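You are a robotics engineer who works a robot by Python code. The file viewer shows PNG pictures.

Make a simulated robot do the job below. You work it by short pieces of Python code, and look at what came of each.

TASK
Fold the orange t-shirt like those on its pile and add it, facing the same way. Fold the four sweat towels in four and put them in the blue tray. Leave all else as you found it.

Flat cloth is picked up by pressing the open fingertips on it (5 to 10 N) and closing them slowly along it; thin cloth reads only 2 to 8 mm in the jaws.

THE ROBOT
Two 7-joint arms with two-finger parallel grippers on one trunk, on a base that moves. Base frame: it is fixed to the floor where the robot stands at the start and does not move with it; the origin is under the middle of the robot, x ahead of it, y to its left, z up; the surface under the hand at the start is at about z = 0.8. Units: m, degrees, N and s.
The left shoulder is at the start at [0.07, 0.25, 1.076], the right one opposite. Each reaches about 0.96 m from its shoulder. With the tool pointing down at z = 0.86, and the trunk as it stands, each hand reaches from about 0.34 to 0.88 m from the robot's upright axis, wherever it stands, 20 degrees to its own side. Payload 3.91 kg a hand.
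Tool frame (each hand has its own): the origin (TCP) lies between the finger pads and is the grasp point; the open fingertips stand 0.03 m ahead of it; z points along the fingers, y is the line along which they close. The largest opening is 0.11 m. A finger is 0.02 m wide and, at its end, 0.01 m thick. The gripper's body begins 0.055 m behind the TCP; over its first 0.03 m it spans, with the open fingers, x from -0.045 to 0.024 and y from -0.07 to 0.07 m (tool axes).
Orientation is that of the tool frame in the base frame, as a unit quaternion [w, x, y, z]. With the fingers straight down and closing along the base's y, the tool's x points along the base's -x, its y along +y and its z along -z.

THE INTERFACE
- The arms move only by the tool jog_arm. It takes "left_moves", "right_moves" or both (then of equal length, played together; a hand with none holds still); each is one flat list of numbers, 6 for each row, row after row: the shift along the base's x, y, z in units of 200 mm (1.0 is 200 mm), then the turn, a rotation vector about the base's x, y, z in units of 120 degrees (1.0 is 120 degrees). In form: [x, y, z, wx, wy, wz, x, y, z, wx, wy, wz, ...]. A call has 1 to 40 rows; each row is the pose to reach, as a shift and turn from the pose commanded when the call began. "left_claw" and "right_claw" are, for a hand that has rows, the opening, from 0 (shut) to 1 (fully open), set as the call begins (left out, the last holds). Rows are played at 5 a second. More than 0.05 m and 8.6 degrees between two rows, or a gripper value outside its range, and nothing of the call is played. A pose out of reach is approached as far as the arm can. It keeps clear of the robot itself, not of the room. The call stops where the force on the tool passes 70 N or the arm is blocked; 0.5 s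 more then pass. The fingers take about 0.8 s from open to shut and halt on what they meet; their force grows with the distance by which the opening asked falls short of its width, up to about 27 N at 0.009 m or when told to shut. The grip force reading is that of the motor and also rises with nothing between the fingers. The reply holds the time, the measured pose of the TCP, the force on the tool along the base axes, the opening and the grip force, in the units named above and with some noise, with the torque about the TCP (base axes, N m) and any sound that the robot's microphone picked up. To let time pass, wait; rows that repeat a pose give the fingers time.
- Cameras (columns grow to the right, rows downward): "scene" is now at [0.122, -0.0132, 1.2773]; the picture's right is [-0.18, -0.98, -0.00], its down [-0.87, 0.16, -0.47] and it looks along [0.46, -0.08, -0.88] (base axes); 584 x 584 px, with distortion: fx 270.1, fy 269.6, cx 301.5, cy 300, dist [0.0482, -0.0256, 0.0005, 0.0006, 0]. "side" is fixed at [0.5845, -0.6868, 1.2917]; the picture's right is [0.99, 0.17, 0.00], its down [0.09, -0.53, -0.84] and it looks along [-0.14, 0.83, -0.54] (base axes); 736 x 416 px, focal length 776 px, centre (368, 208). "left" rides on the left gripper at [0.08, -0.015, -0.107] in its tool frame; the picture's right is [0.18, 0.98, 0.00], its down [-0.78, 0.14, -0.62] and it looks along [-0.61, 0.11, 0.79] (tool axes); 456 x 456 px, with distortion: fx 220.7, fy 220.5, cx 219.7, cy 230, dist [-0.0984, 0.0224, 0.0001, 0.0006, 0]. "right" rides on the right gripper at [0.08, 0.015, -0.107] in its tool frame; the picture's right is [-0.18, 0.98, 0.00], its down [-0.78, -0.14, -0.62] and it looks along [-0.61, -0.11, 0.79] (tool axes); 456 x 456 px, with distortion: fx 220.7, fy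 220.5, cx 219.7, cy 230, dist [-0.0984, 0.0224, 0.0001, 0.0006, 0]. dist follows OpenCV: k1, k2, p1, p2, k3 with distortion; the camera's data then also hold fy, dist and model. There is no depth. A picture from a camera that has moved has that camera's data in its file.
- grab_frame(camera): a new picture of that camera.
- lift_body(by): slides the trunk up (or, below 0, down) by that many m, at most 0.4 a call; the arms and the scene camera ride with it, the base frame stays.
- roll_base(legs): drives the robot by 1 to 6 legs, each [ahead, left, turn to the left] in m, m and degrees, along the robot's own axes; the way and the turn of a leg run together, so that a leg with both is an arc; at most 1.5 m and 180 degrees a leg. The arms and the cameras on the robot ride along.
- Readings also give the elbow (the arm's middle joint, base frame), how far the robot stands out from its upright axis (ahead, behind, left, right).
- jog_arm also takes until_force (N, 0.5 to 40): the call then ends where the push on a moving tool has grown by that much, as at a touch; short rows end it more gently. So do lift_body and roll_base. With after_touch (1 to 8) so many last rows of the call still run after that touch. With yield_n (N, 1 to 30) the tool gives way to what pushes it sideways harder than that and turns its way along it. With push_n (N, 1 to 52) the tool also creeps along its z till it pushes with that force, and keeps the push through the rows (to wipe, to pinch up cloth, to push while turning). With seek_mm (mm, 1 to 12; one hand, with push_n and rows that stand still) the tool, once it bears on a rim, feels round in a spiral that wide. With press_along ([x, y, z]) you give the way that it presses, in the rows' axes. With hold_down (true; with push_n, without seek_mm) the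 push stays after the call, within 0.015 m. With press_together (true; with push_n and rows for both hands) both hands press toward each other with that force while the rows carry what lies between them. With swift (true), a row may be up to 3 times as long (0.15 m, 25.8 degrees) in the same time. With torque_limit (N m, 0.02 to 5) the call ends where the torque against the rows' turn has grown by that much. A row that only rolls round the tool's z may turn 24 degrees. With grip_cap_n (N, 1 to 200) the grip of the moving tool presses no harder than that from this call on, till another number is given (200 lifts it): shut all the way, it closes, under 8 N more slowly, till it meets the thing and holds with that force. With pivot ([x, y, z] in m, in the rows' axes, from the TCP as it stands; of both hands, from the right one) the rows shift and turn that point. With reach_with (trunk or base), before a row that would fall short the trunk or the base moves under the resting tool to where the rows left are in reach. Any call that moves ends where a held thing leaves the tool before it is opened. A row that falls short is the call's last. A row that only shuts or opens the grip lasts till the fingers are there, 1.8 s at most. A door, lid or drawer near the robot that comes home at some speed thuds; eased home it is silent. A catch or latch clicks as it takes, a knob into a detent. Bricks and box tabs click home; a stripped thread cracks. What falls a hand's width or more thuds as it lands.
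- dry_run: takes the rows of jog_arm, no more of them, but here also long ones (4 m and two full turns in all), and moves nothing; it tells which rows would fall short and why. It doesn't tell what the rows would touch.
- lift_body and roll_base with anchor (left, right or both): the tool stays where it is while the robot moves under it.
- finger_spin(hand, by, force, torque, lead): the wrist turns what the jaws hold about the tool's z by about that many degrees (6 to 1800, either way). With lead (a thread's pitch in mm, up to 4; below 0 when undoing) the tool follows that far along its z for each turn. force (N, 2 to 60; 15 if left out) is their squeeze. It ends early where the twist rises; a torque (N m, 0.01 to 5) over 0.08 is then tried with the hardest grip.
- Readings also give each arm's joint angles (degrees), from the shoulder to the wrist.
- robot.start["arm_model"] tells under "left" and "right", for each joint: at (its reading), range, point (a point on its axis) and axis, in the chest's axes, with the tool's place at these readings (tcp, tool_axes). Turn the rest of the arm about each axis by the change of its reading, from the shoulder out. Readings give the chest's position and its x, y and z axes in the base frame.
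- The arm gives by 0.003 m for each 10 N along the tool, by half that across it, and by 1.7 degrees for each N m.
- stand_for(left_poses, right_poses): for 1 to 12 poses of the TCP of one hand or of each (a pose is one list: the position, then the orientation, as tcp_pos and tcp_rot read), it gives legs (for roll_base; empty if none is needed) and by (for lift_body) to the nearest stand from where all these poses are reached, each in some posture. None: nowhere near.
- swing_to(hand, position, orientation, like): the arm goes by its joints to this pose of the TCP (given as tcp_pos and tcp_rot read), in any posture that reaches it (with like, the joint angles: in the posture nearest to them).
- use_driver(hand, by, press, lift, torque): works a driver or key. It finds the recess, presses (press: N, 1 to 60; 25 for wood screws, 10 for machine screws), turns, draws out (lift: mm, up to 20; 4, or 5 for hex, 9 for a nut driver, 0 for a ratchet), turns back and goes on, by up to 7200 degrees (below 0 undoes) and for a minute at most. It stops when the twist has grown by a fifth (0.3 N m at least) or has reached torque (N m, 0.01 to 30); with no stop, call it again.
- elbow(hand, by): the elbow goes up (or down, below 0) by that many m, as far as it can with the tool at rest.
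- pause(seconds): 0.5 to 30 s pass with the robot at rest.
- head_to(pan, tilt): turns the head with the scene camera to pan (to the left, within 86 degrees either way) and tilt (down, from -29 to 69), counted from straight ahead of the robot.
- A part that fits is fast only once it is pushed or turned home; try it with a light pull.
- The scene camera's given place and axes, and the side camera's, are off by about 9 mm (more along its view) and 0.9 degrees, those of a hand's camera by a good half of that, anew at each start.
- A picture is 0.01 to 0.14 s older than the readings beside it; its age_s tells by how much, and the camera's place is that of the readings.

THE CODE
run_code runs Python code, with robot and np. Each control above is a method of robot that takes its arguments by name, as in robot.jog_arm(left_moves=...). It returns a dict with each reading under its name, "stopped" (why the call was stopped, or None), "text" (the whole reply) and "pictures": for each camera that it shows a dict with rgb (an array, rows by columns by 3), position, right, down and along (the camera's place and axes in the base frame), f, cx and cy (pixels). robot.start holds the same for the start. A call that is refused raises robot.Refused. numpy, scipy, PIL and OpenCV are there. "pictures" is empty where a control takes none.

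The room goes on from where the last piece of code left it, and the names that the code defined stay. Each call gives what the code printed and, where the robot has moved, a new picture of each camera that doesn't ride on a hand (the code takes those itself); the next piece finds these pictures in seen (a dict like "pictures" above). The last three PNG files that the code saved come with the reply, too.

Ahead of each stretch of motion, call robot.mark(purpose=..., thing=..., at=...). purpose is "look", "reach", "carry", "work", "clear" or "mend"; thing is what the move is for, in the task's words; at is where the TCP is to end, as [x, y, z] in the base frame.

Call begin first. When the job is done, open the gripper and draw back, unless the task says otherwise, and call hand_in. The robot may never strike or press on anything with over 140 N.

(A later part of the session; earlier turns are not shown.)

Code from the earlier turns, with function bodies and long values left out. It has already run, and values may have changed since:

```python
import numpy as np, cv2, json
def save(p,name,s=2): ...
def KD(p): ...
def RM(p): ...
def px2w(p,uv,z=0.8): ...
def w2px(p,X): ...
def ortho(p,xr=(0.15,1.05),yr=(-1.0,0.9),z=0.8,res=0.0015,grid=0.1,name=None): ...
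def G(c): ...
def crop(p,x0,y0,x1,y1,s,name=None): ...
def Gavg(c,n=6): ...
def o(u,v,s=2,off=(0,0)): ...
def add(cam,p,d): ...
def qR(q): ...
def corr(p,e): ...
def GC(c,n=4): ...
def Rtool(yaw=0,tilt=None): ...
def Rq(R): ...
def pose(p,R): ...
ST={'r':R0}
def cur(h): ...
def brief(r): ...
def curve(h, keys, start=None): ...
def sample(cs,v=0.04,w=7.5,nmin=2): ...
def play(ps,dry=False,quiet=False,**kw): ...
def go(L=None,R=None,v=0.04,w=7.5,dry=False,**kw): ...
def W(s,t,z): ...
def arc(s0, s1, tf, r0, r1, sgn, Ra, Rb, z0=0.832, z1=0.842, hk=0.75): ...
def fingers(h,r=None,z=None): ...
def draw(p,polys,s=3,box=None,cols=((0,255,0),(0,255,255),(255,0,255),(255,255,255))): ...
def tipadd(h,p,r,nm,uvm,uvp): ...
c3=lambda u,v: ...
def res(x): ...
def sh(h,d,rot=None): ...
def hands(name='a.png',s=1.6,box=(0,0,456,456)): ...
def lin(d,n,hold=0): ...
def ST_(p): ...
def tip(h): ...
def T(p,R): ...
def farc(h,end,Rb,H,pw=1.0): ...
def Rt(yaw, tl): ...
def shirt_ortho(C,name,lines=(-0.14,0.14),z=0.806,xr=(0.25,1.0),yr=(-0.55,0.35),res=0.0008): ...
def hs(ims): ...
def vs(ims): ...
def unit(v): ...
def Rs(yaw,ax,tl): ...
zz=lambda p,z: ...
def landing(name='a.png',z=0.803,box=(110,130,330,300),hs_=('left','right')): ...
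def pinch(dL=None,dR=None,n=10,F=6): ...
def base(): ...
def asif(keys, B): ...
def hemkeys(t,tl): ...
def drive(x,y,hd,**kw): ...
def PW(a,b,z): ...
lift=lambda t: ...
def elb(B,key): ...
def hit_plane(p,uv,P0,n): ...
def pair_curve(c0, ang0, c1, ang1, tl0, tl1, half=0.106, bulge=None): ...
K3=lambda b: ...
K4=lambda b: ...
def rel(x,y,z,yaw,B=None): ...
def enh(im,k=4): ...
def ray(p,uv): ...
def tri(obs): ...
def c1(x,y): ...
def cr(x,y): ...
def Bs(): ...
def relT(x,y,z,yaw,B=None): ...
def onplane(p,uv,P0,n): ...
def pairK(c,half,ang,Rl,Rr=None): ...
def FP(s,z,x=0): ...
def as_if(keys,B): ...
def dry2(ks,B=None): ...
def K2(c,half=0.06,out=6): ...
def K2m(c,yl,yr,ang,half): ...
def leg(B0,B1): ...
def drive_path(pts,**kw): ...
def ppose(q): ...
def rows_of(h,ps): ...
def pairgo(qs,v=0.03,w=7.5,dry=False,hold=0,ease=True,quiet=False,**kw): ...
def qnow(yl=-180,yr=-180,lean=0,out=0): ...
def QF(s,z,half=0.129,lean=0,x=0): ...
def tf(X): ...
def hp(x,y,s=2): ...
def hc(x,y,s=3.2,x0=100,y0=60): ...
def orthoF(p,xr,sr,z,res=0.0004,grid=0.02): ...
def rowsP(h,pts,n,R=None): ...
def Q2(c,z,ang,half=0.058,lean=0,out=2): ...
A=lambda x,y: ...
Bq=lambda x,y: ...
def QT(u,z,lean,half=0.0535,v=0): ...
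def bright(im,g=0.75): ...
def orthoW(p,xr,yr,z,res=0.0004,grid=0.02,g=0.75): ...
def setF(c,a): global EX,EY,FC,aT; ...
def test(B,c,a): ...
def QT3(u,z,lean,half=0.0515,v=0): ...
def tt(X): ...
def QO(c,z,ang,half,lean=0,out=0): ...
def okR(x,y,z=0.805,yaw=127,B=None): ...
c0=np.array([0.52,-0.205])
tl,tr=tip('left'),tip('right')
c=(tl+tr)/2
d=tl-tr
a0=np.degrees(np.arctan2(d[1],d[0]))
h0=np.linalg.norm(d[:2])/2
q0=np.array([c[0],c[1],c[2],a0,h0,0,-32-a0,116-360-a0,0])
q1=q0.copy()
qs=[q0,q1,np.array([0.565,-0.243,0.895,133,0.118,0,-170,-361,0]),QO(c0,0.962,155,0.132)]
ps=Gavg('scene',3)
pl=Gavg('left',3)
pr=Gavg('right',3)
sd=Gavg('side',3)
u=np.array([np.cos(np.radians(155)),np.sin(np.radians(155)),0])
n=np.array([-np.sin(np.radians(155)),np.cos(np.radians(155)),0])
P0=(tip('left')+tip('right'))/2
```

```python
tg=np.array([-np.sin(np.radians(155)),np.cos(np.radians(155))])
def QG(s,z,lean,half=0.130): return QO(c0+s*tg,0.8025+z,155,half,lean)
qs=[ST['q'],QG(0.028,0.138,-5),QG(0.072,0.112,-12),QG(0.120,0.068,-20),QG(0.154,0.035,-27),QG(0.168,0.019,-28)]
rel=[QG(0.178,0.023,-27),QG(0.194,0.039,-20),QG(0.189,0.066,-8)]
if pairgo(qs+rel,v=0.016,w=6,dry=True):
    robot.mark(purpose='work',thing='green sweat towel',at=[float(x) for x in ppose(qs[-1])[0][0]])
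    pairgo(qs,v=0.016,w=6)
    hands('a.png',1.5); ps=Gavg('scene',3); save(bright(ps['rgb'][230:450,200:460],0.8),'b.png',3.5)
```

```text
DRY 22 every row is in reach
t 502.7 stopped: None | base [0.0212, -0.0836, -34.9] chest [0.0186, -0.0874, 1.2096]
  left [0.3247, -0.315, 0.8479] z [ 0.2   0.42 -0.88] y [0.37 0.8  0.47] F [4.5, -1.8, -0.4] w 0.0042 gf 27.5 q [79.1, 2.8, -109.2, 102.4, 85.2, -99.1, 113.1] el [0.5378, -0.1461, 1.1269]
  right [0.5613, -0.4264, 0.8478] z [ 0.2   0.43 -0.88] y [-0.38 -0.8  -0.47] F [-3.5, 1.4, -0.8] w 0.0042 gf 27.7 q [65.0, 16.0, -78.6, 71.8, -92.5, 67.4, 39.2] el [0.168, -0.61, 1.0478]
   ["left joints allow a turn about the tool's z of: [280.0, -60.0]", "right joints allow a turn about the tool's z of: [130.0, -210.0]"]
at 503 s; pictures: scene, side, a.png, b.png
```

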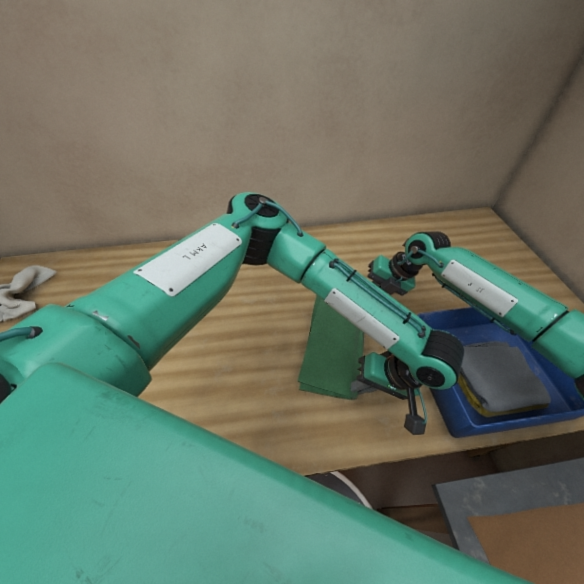

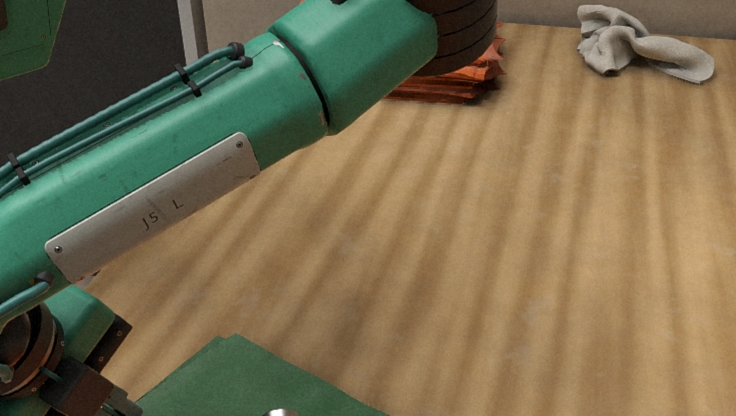

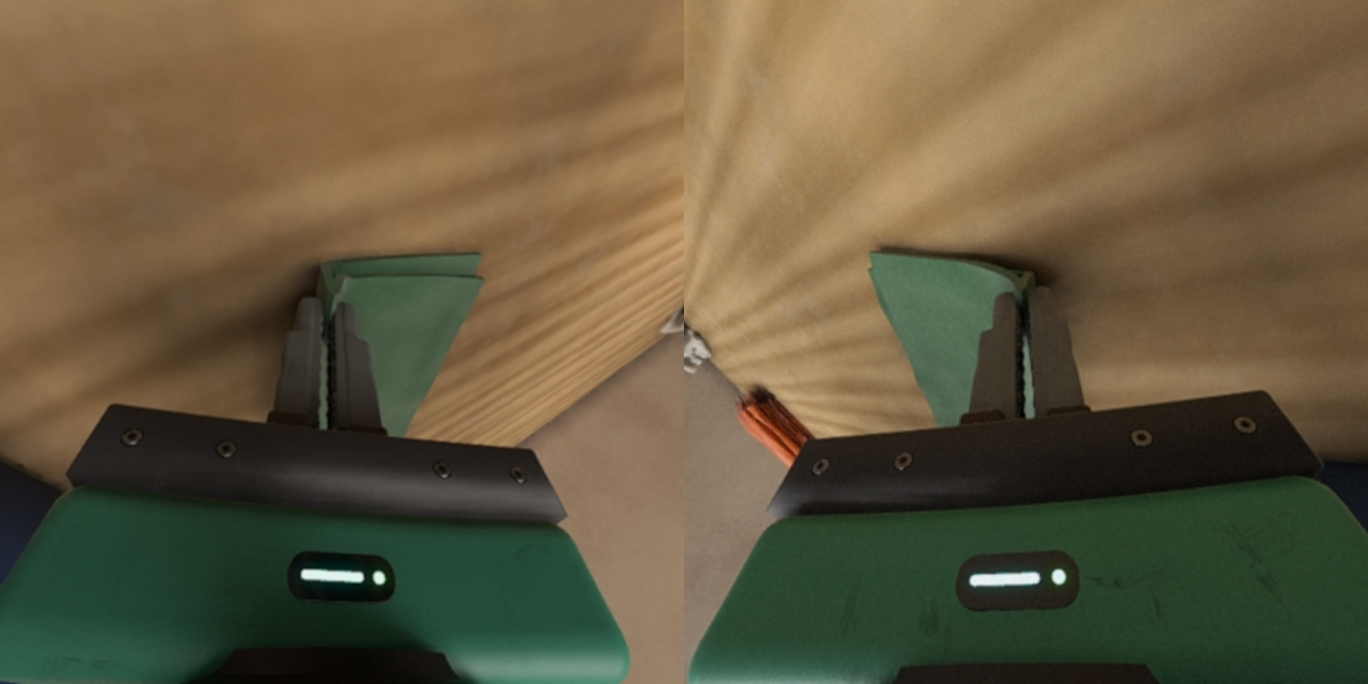

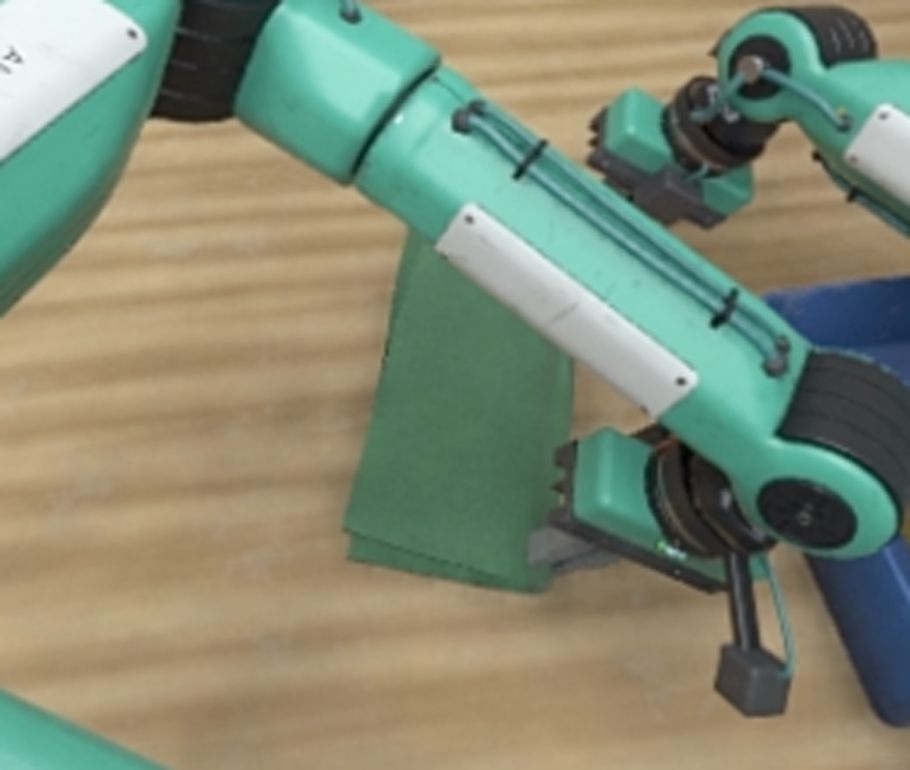

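```python
robot.mark(purpose='clear',thing='green sweat towel',at=[float(x) for x in ppose(rel[-1])[0][0]])
pairgo([ST['q']]+rel,v=0.008,w=6,left_claw=0.36,right_claw=0.36)
pl=Gavg('left',4); pr=Gavg('right',4); ps=Gavg('scene',4)
save(np.hstack([bright(pl['rgb'],0.8),bright(pr['rgb'],0.7)]),'a.png',1.5)
save(hs([orthoW(p,(0.30,0.68),(-0.46,-0.12),0.81,0.0006) for p in (pl,pr,ps)]),'b.png',1)
```

```text
t 505.6 stopped: None | base [0.0212, -0.0837, -34.9] chest [0.0186, -0.0874, 1.2099]
  left [0.3194, -0.3247, 0.8967] z [ 0.05  0.13 -0.99] y [0.42 0.9  0.14] F [0.3, 0.0, -0.3] w 0.0393 gf 0.1 q [81.2, 11.6, -101.7, 114.1, 80.0, -88.5, 114.2] el [0.5721, -0.0959, 1.1449]
  right [0.5566, -0.4359, 0.8976] z [ 0.07  0.12 -0.99] y [-0.42 -0.9  -0.14] F [0.0, -0.4, -0.3] w 0.0393 gf 0.0 q [75.1, 12.7, -85.6, 74.6, -99.7, 80.5, 51.4] el [0.2031, -0.6061, 1.11]
   ["left joints allow a turn about the tool's z of: [280.0, -60.0]", "right joints allow a turn about the tool's z of: [120.0, -220.0]"]
at 506 s; pictures: scene, side, a.png, b.png
```

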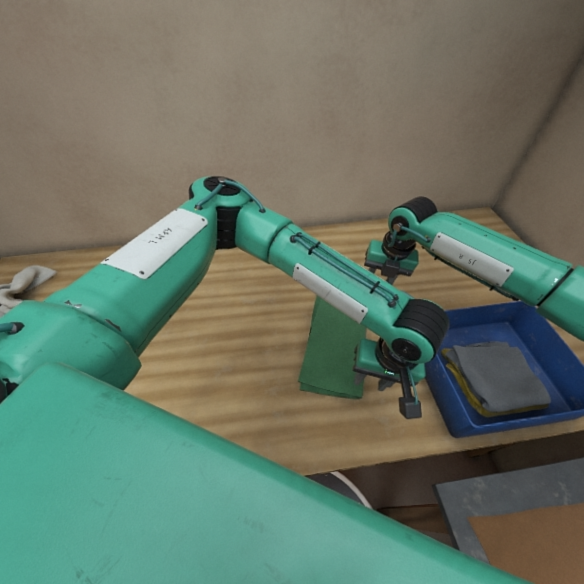

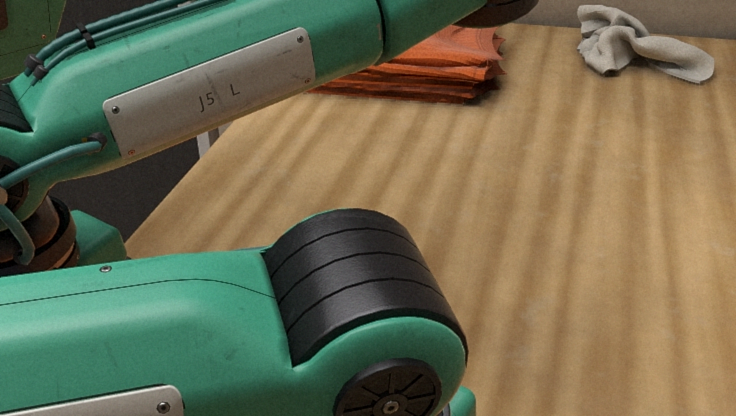

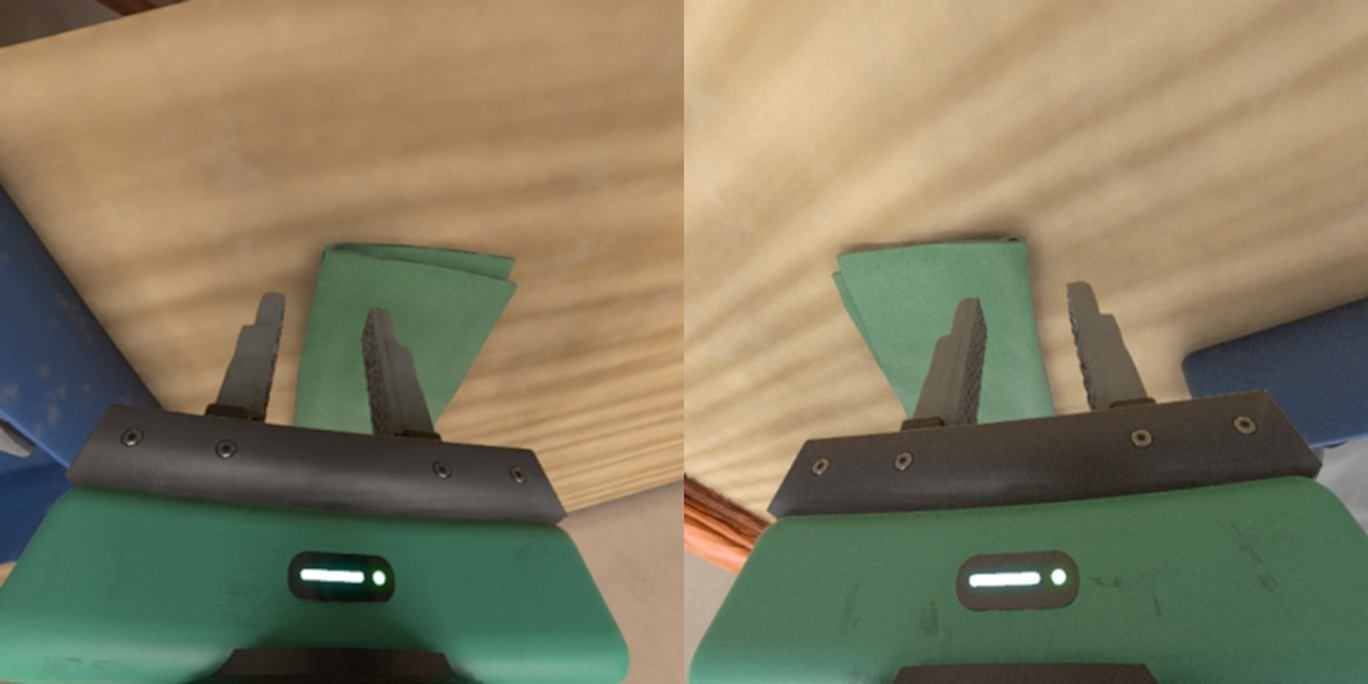

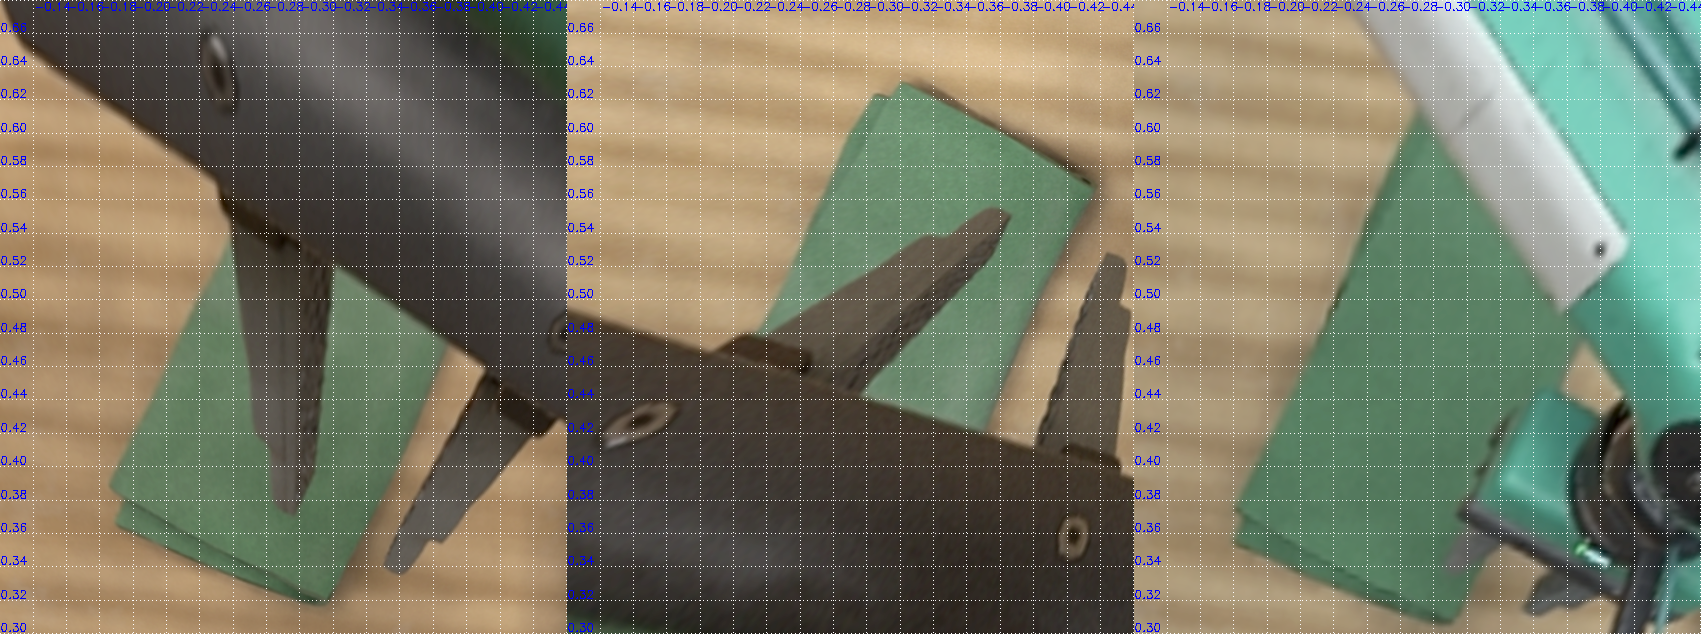

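```python
c2=np.array([0.4783,-0.3165])
qs=[ST['q'],QO((0.455,-0.35),0.885,120,0.105,-3,1),QO((0.474,-0.322),0.865,78,0.064,0,2.5),QO(c2,0.826,65,0.0535,0,3)]
robot.mark(purpose='reach',thing='green sweat towel',at=[float(x) for x in ppose(QO(c2,0.81,65,0.0535,0,3))[0][0]])
if pairgo(qs,v=0.03,w=8,dry=True): pairgo(qs,v=0.03,w=8,left_claw=0.545,right_claw=0.545)
pl=Gavg('left',4); pr=Gavg('right',4)
save(np.hstack([bright(pl['rgb'],0.8),bright(pr['rgb'],0.7)]),'a.png',1.5)
save(hs([orthoW(p,(0.30,0.66),(-0.46,-0.16),0.81,0.00045) for p in (pl,pr)]),'b.png',1)
```

```text
DRY 13 every row is in reach
t 509.3 stopped: None | base [0.0212, -0.0837, -34.9] chest [0.0188, -0.087, 1.2094]
  left [0.5017, -0.2666, 0.8568] z [-0.02 -0.04 -1.  ] y [ 0.91 -0.42 -0.  ] F [0.4, 0.2, -0.1] w 0.0603 gf 0.0 q [84.6, 36.9, -108.9, 111.0, 77.4, -68.3, -3.0] el [0.6158, 0.0728, 1.1711]
  right [0.4554, -0.3662, 0.857] z [ 0.02  0.05 -1.  ] y [-0.91  0.42  0.01] F [0.0, -0.6, -0.4] w 0.0603 gf 0.0 q [66.2, 16.6, -85.0, 95.8, -111.6, 87.5, 158.0] el [0.1673, -0.6139, 1.054]
   ["left joints allow a turn about the tool's z of: [170.0, -150.0]", "right joints allow a turn about the tool's z of: [30.0, -170.0]"]
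at 509 s; pictures: scene, side, a.png, b.png
```

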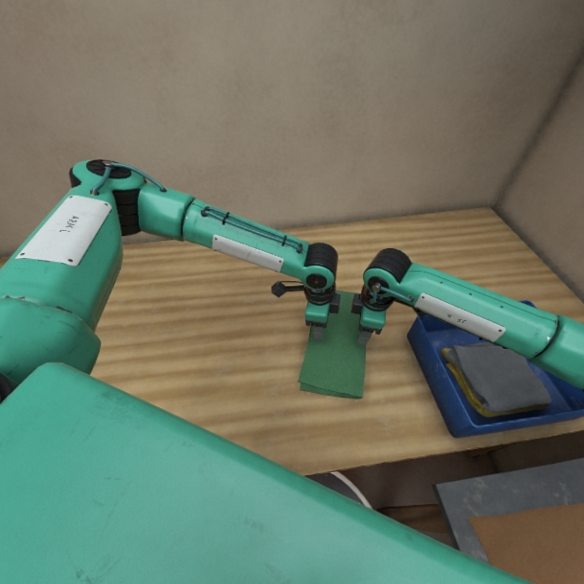

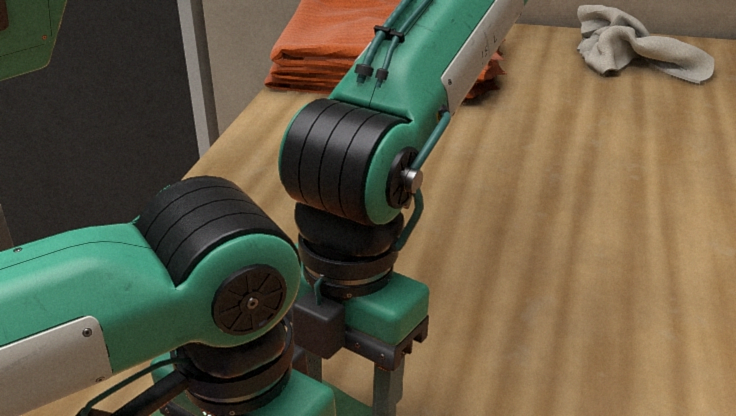

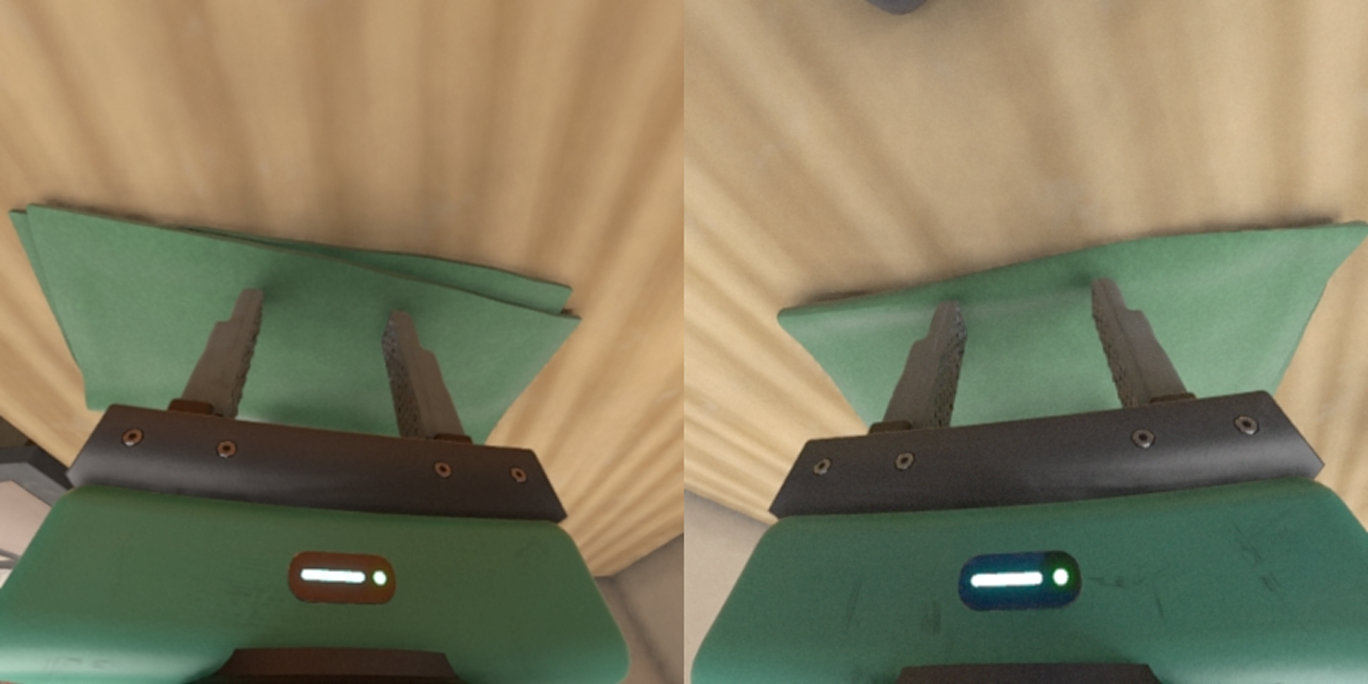

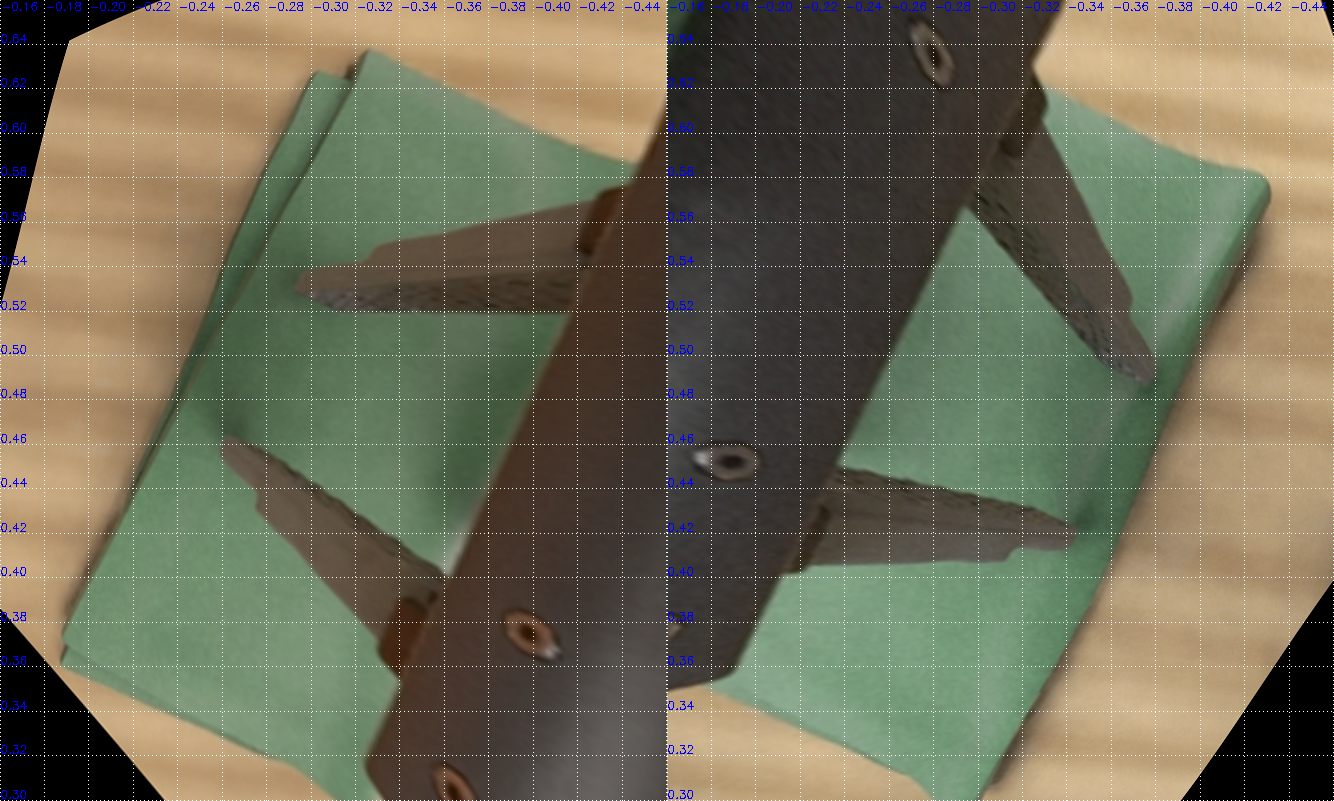

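```python
e=np.array([0.906,-0.423,0]); uu=np.array([0.423,0.906,0])
P=ppose(QO(c2,0.812,65,0.0535,0,3))
Lp=(P[0][0]+0.004*uu+[0,0,0.002],P[0][1]); Rp=(P[1][0]-0.004*e,P[1][1])
r=go([Lp],[Rp],v=0.012,quiet=True)
r=pinch([0,0,0],[0,0,0],F=8)
hands('a.png',1.5)
```

```text
pressed [([0.5035, -0.2631, 0.8384], [1.2, 1.4, 6.6]), ([0.4518, -0.3645, 0.8353], [0.9, -1.5, 6.9])]
closing [0.0178, 0.0229]
t 518.4 stopped: None | base [0.0212, -0.0836, -34.9] chest [0.0175, -0.0862, 1.2096]
  left [0.5031, -0.2642, 0.8386] z [-0.02 -0.05 -1.  ] y [ 0.91 -0.42  0.  ] F [-1.4, -0.4, 9.3] w 0.0097 gf 27.2 q [82.4, 37.1, -109.1, 109.9, 75.5, -66.8, -3.6] el [0.615, 0.076, 1.1591]
  right [0.4513, -0.3635, 0.8355] z [ 0.03  0.05 -1.  ] y [-0.91  0.42 -0.01] F [1.0, 0.8, 7.7] w 0.0111 gf 27.6 q [64.3, 16.8, -85.9, 95.4, -113.8, 85.3, 157.7] el [0.161, -0.611, 1.0421]
   ["left joints allow a turn about the tool's z of: [170.0, -140.0]", "right joints allow a turn about the tool's z of: [40.0, -170.0]"]
at 518 s; pictures: scene, side, a.png
```

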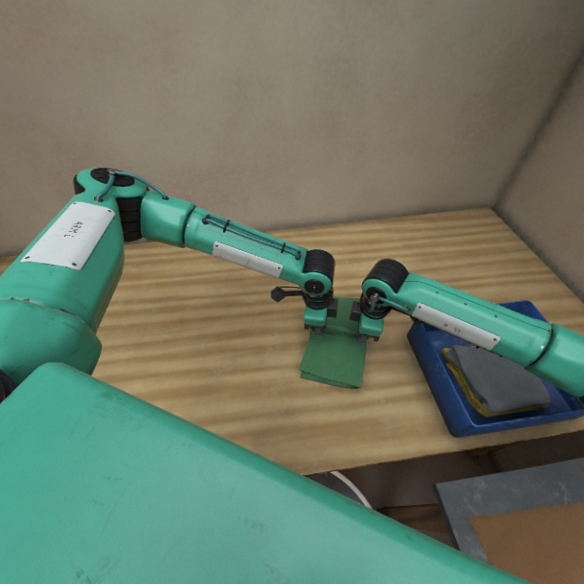

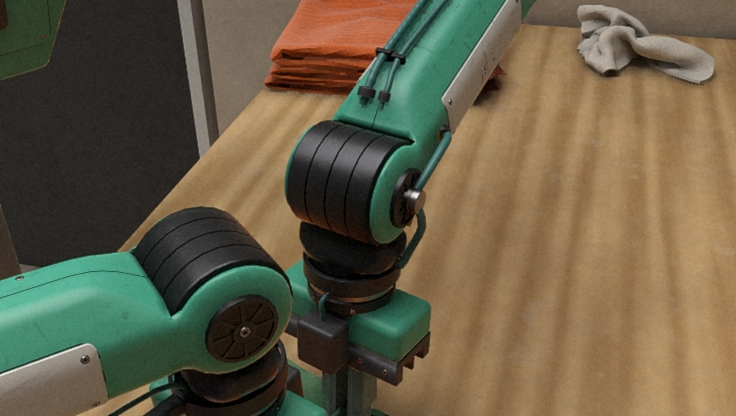

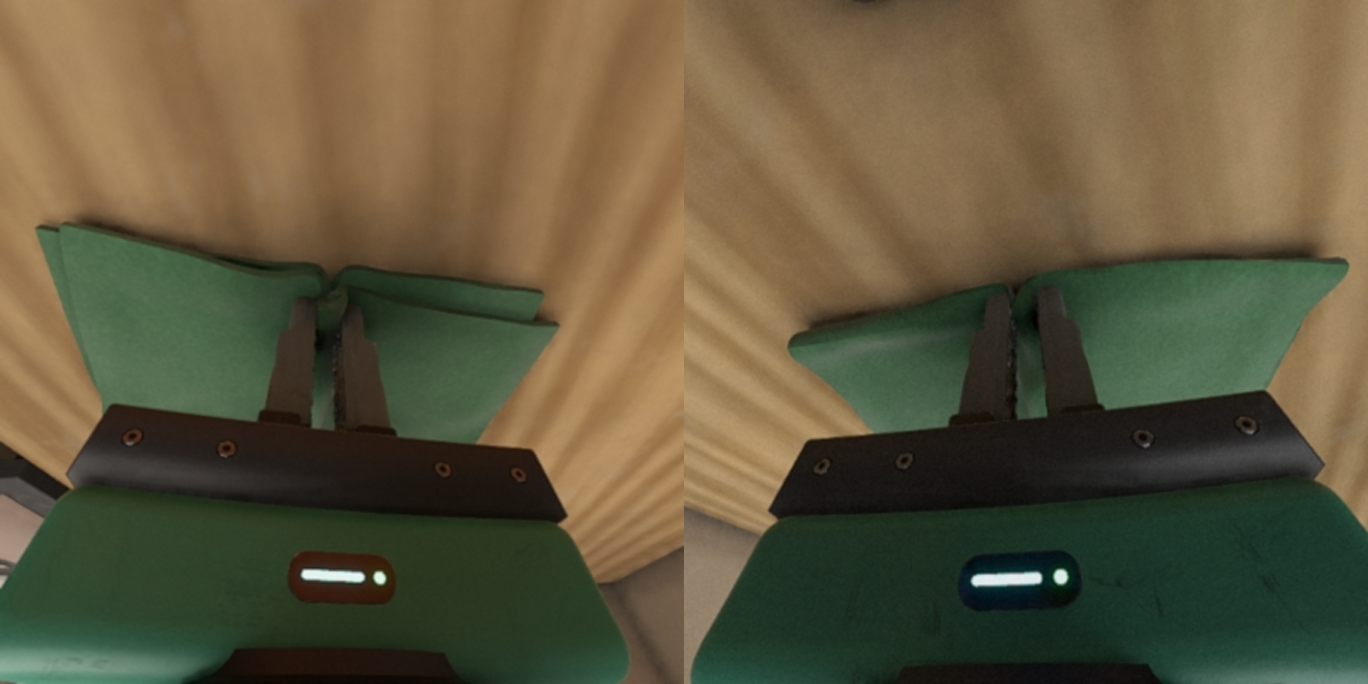

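```python
tl,tr=tip('left'),tip('right'); c=(tl+tr)/2; d=tl-tr; a0=np.degrees(np.arctan2(d[1],d[0])); h0=np.linalg.norm(d[:2])/2
q0=np.array([c[0],c[1],c[2],a0,h0,0,-115-a0,65-360-a0,3]); print(q0)
q1=q0.copy(); q1[2]=0.88; q1[4]=h0-0.001; q1[6:8]=(q0[6:8]+[-180,-360])/2
q2=np.array([c[0]-0.003,c[1]-0.006,0.985,a0+4,h0-0.002,0,-180,-360,3])
robot.mark(purpose='work',thing='green sweat towel',at=[float(x) for x in ppose(q2)[0][0]])
if pairgo([q0,q1,q2],v=0.022,w=6,dry=True): pairgo([q0,q1,q2],v=0.022,w=6)
hands('a.png',1.5); ps=Gavg('scene',3); save(bright(ps['rgb'][200:420,220:480],0.8),'b.png',3.5)
```

```text
[ 4.77348514e-01 -3.13860644e-01  8.07102313e-01  6.23897901e+01
  5.42357775e-02  0.00000000e+00 -1.77389790e+02 -3.57389790e+02
  3.00000000e+00]
DRY 10 every row is in reach
t 520.8 stopped: None | base [0.0212, -0.0836, -34.9] chest [0.0188, -0.087, 1.2104]
  left [0.497, -0.2698, 1.0118] z [-0.02 -0.05 -1.  ] y [ 0.92 -0.4  -0.  ] F [0.4, 0.0, -0.4] w 0.0092 gf 26.4 q [97.9, 39.2, -100.6, 116.5, 93.1, -79.2, -1.9] el [0.6159, 0.089, 1.2509]
  right [0.4534, -0.3704, 1.0118] z [ 0.02  0.05 -1.  ] y [-0.91  0.41  0.  ] F [-0.3, -0.5, -0.2] w 0.0086 gf 26.8 q [77.0, 16.8, -76.0, 101.2, -99.4, 99.6, 160.7] el [0.1853, -0.6281, 1.1271]
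   ["left joints allow a turn about the tool's z of: [160.0, -150.0]", "right joints allow a turn about the tool's z of: [10.0, -170.0]"]
at 522 s; pictures: scene, side, a.png, b.png
```

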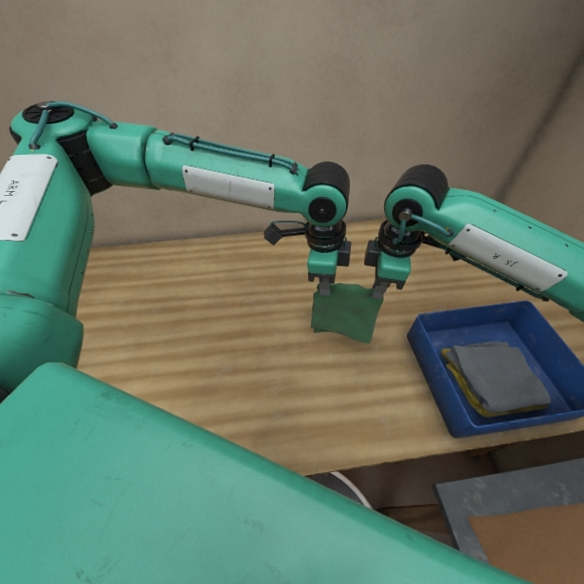

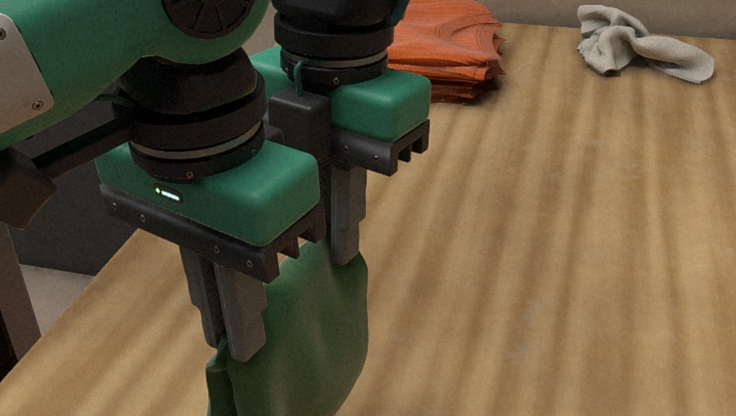

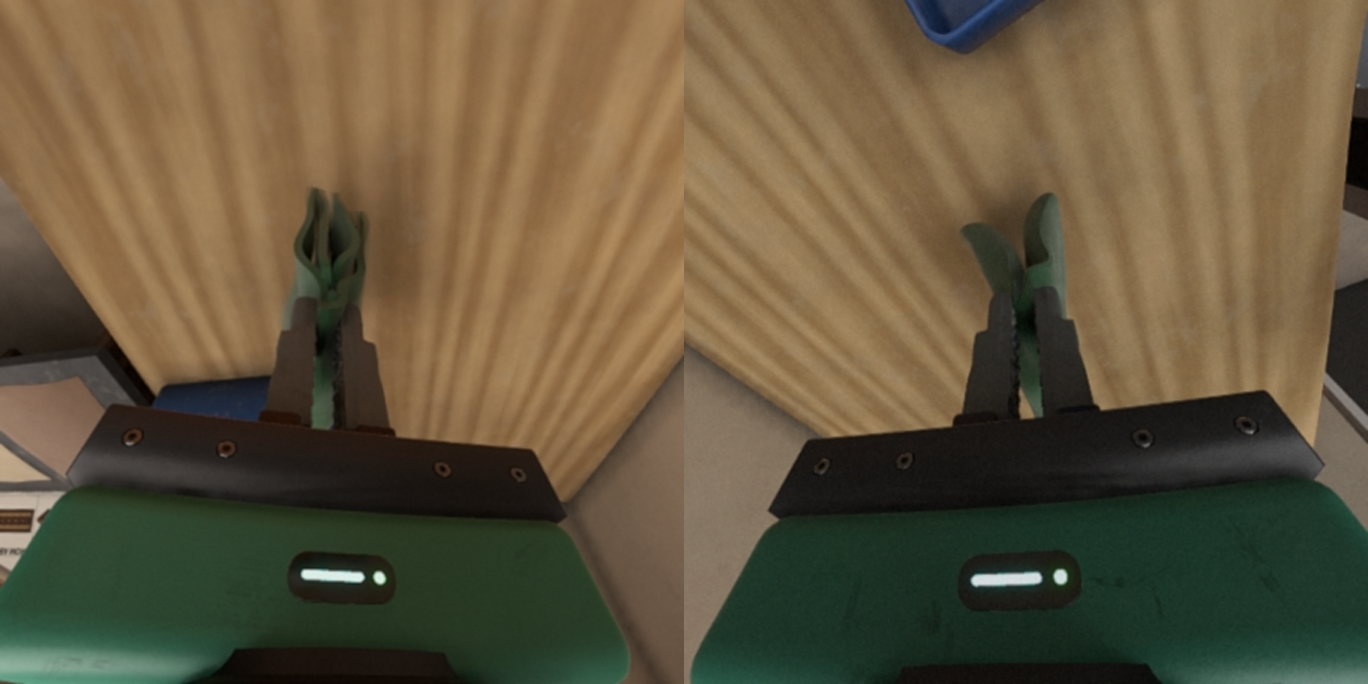

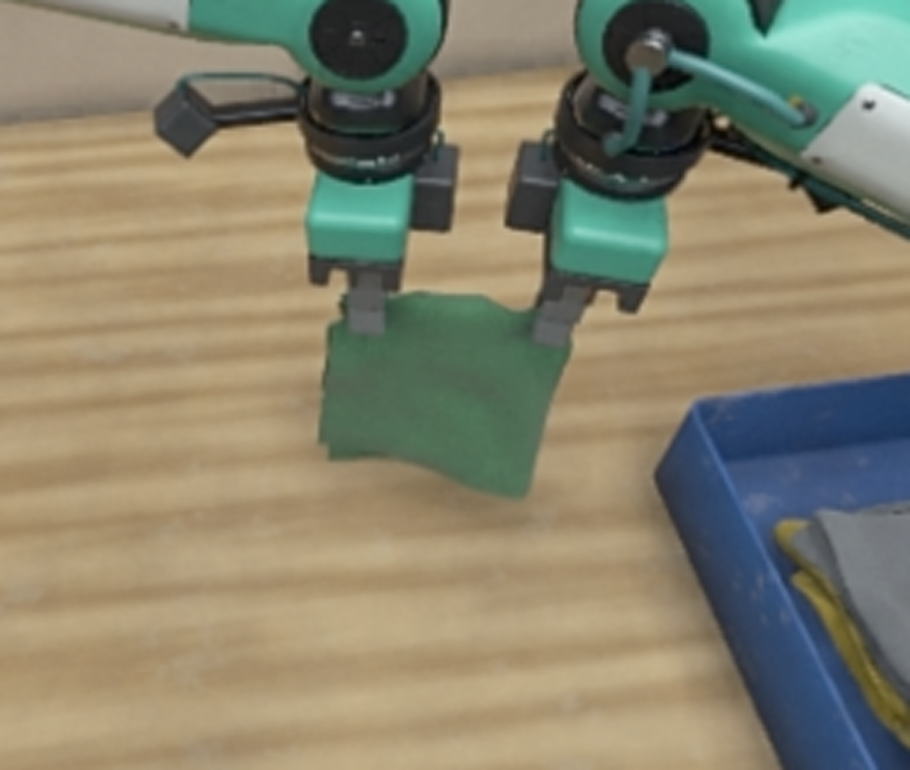

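```python
pr=Gavg('right',3); pl=Gavg('left',3)
a=tri([(pr,(244,129)),(ps,(220+526/3.5,200+497/3.5))]); print('lead closed',a,a[0]-tip('right'))
a=tri([(pl,(315/1.5,188/1.5)),(ps,(220+320/3.5,200+440/3.5))]); print('lead open',a,a[0]-tip('left'))
a=tri([(pl,(336/1.5,194/1.5)),(ps,(220+331/3.5,200+459/3.5))]); print('lead open2',a,a[0]-tip('left'))
hG=ST['q'][4]
def QT4(u,z,lean): return QT3(u,z,lean,hG)
qs=[ST['q'],[0.455,-0.36,1.055,71,hG,0,-180,-360,3],[0.41,-0.47,1.085,79,hG,-2,-180,-360,3],QT4(0.06,0.27,-6),QT4(0.072,0.205,-14)]
if pairgo(qs,v=0.032,dry=True):
    robot.mark(purpose='carry',thing='green sweat towel',at=[float(x) for x in ppose(QT4(-0.064,0.068,-3))[1][0]])
    pairgo(qs,v=0.032)
pl=G('left'); pr=G('right'); ps=Gavg('scene',3)
save(ps['rgb'][240:440,400:584],'a.png',4.5)
save(np.hstack([pl['rgb'][60:260,110:310],bright(pr['rgb'][60:260,130:330],0.8)]),'b.png',3)
```

```text
lead closed (array([ 0.419 , -0.3664,  0.8477]), array([0.0041, 0.0041])) [-0.03486489  0.0026243  -0.13413517]
lead open (array([ 0.4876, -0.2451,  0.8561]), array([0.0047, 0.0047])) [-0.00875494  0.02612447 -0.12574078]
lead open2 (array([ 0.4985, -0.2615,  0.8105]), array([0.0087, 0.0087])) [ 0.00214506  0.00972447 -0.17134078]
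DRY 16 every row is in reach
t 528.6 stopped: None | base [0.0212, -0.0837, -34.9] chest [0.0181, -0.0881, 1.2099]
  left [0.3714, -0.5595, 1.0394] z [ 0.23 -0.07 -0.97] y [ 0.97 -0.09  0.23] F [0.3, -0.4, 0.3] w 0.0088 gf 24.5 q [102.7, -9.9, -102.9, 75.9, 92.3, -81.6, 24.6] el [0.4799, -0.213, 1.2909]
  right [0.3635, -0.6663, 1.0397] z [ 0.24  0.03 -0.97] y [-0.97  0.09 -0.24] F [0.0, 0.0, -0.3] w 0.0084 gf 26.7 q [78.7, 53.7, -72.7, 102.6, -96.5, 85.2, 107.1] el [-0.0449, -0.728, 1.166]
   ["left joints allow a turn about the tool's z of: [170.0, -150.0]", "right joints allow a turn about the tool's z of: [60.0, -170.0]"]
at 529 s; pictures: scene, side, a.png, b.png
```

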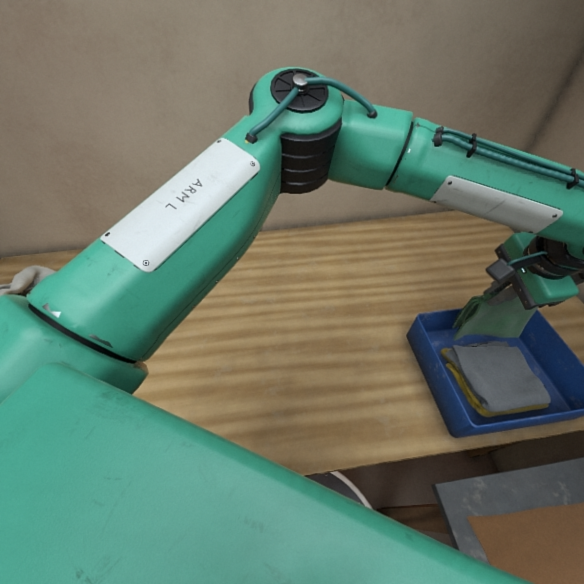

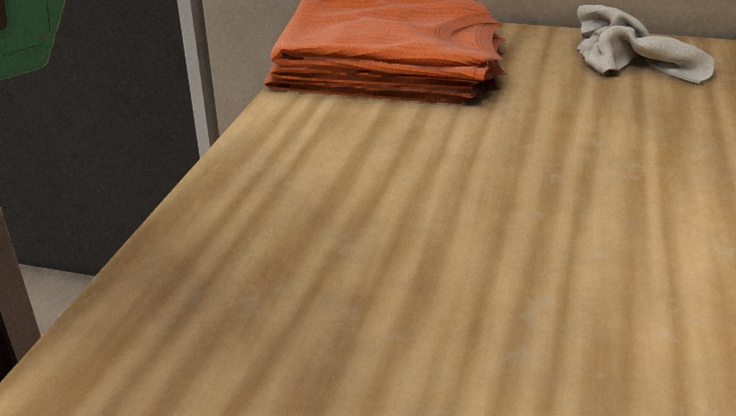

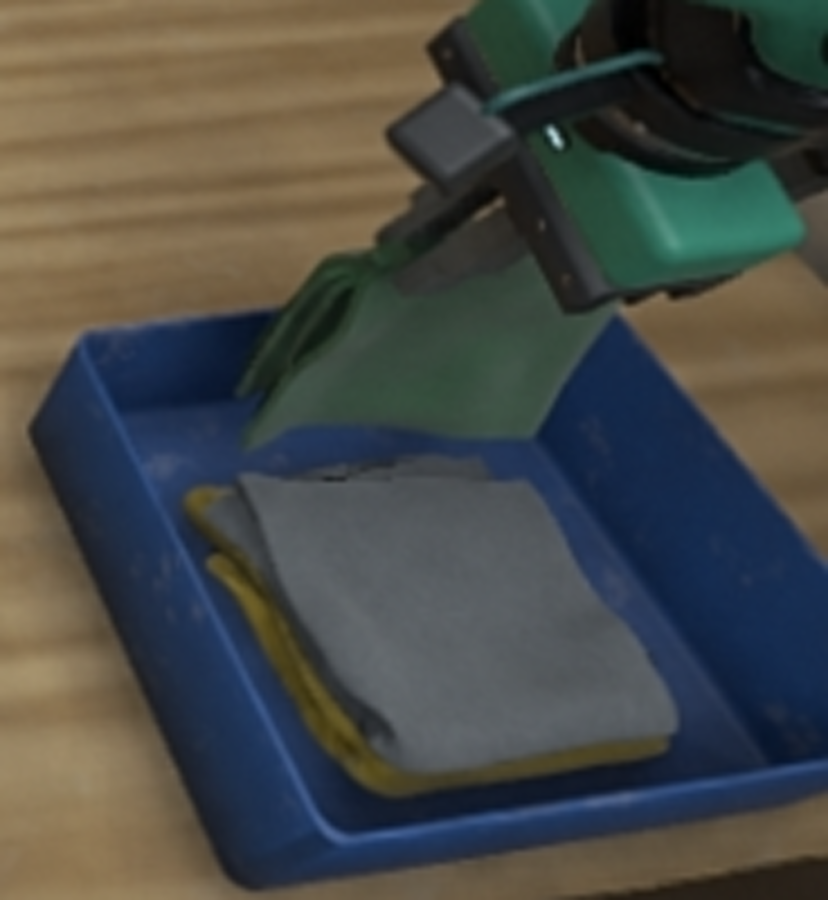

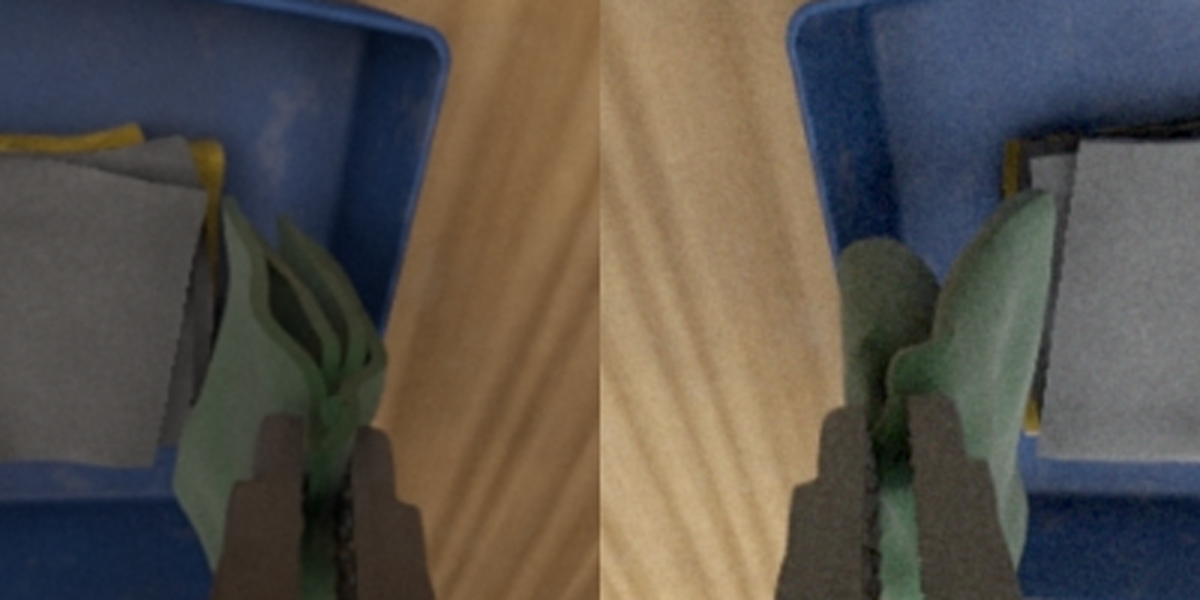

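```python
S_=lambda x,y:(400+x/4.5,240+y/4.5); L_=lambda x,y:(110+x/3,60+y/3); R_=lambda x,y:(130+(x-600)/3,60+y/3)
for nm,o in [('lead L',[(pl,L_(228,198)),(ps,S_(246,447))]),('trail L',[(pl,L_(282,217)),(ps,S_(240,394))]),('lead R',[(pr,R_(1048,192)),(ps,S_(530,436))]),('grey top L',[(pl,L_(205,192)),(ps,S_(240,474))]),('grey top R',[(pr,R_(1080,141)),(ps,S_(528,482))]),('grey top R2',[(pr,R_(1080,141)),(pl,L_(153,466))]),('grey top L2',[(pr,R_(1040,456)),(pl,L_(205,192))])]:
    a=tri(o); print(nm,tt(a[0]),a[1])
```

```text
lead L [0.061 0.06  0.06 ] [0.0002 0.0002]
trail L [0.08  0.062 0.08 ] [0.001 0.001]
lead R [ 0.036 -0.066  0.081] [0.0018 0.0018]
grey top L [0.054 0.057 0.041] [0.0008 0.0008]
grey top R [ 0.025 -0.075  0.053] [0.0015 0.0015]
grey top R2 [ 0.029 -0.077  0.057] [0.0053 0.0053]
grey top L2 [0.046 0.063 0.065] [0.0054 0.0054]
at 529 s; pictures: none, as the robot has not moved
```

```python
qs=[ST['q'],QT4(0.074,0.184,-17),QT4(0.047,0.175,-17),QT4(0.016,0.163,-15),QT4(-0.012,0.142,-13),QT4(-0.04,0.11,-9),QT4(-0.058,0.085,-5),QT4(-0.066,0.073,-3)]
if pairgo(qs,v=0.014,w=6,dry=True): pairgo(qs,v=0.014,w=6)
pl=G('left'); pr=G('right'); ps=G('scene')
save(ps['rgb'][260:460,400:584],'a.png',4.5)
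save(np.hstack([bright(pl['rgb'][40:300,110:410],0.8),bright(pr['rgb'][40:300,30:330],0.7)]),'b.png',2.2)
```

```text
DRY 17 every row is in reach
t 533.5 stopped: None | base [0.0212, -0.0837, -34.9] chest [0.0171, -0.0883, 1.209]
  left [0.2406, -0.5479, 0.9093] z [ 0.06 -0.06 -1.  ] y [ 0.99 -0.09  0.06] F [0.6, -0.3, 0.3] w 0.0086 gf 24.8 q [90.2, -17.6, -107.0, 78.3, 88.7, -72.9, 36.8] el [0.4441, -0.252, 1.204]
  right [0.2303, -0.6552, 0.9095] z [ 0.06  0.05 -1.  ] y [-0.99  0.1  -0.06] F [0.3, -0.3, -0.4] w 0.0084 gf 26.8 q [65.2, 67.0, -77.3, 114.1, -100.7, 80.5, 106.7] el [-0.1461, -0.7179, 1.1391]
   ["left joints allow a turn about the tool's z of: [170.0, -130.0]", "right joints allow a turn about the tool's z of: [60.0, -170.0]"]
at 534 s; pictures: scene, side, a.png, b.png
```

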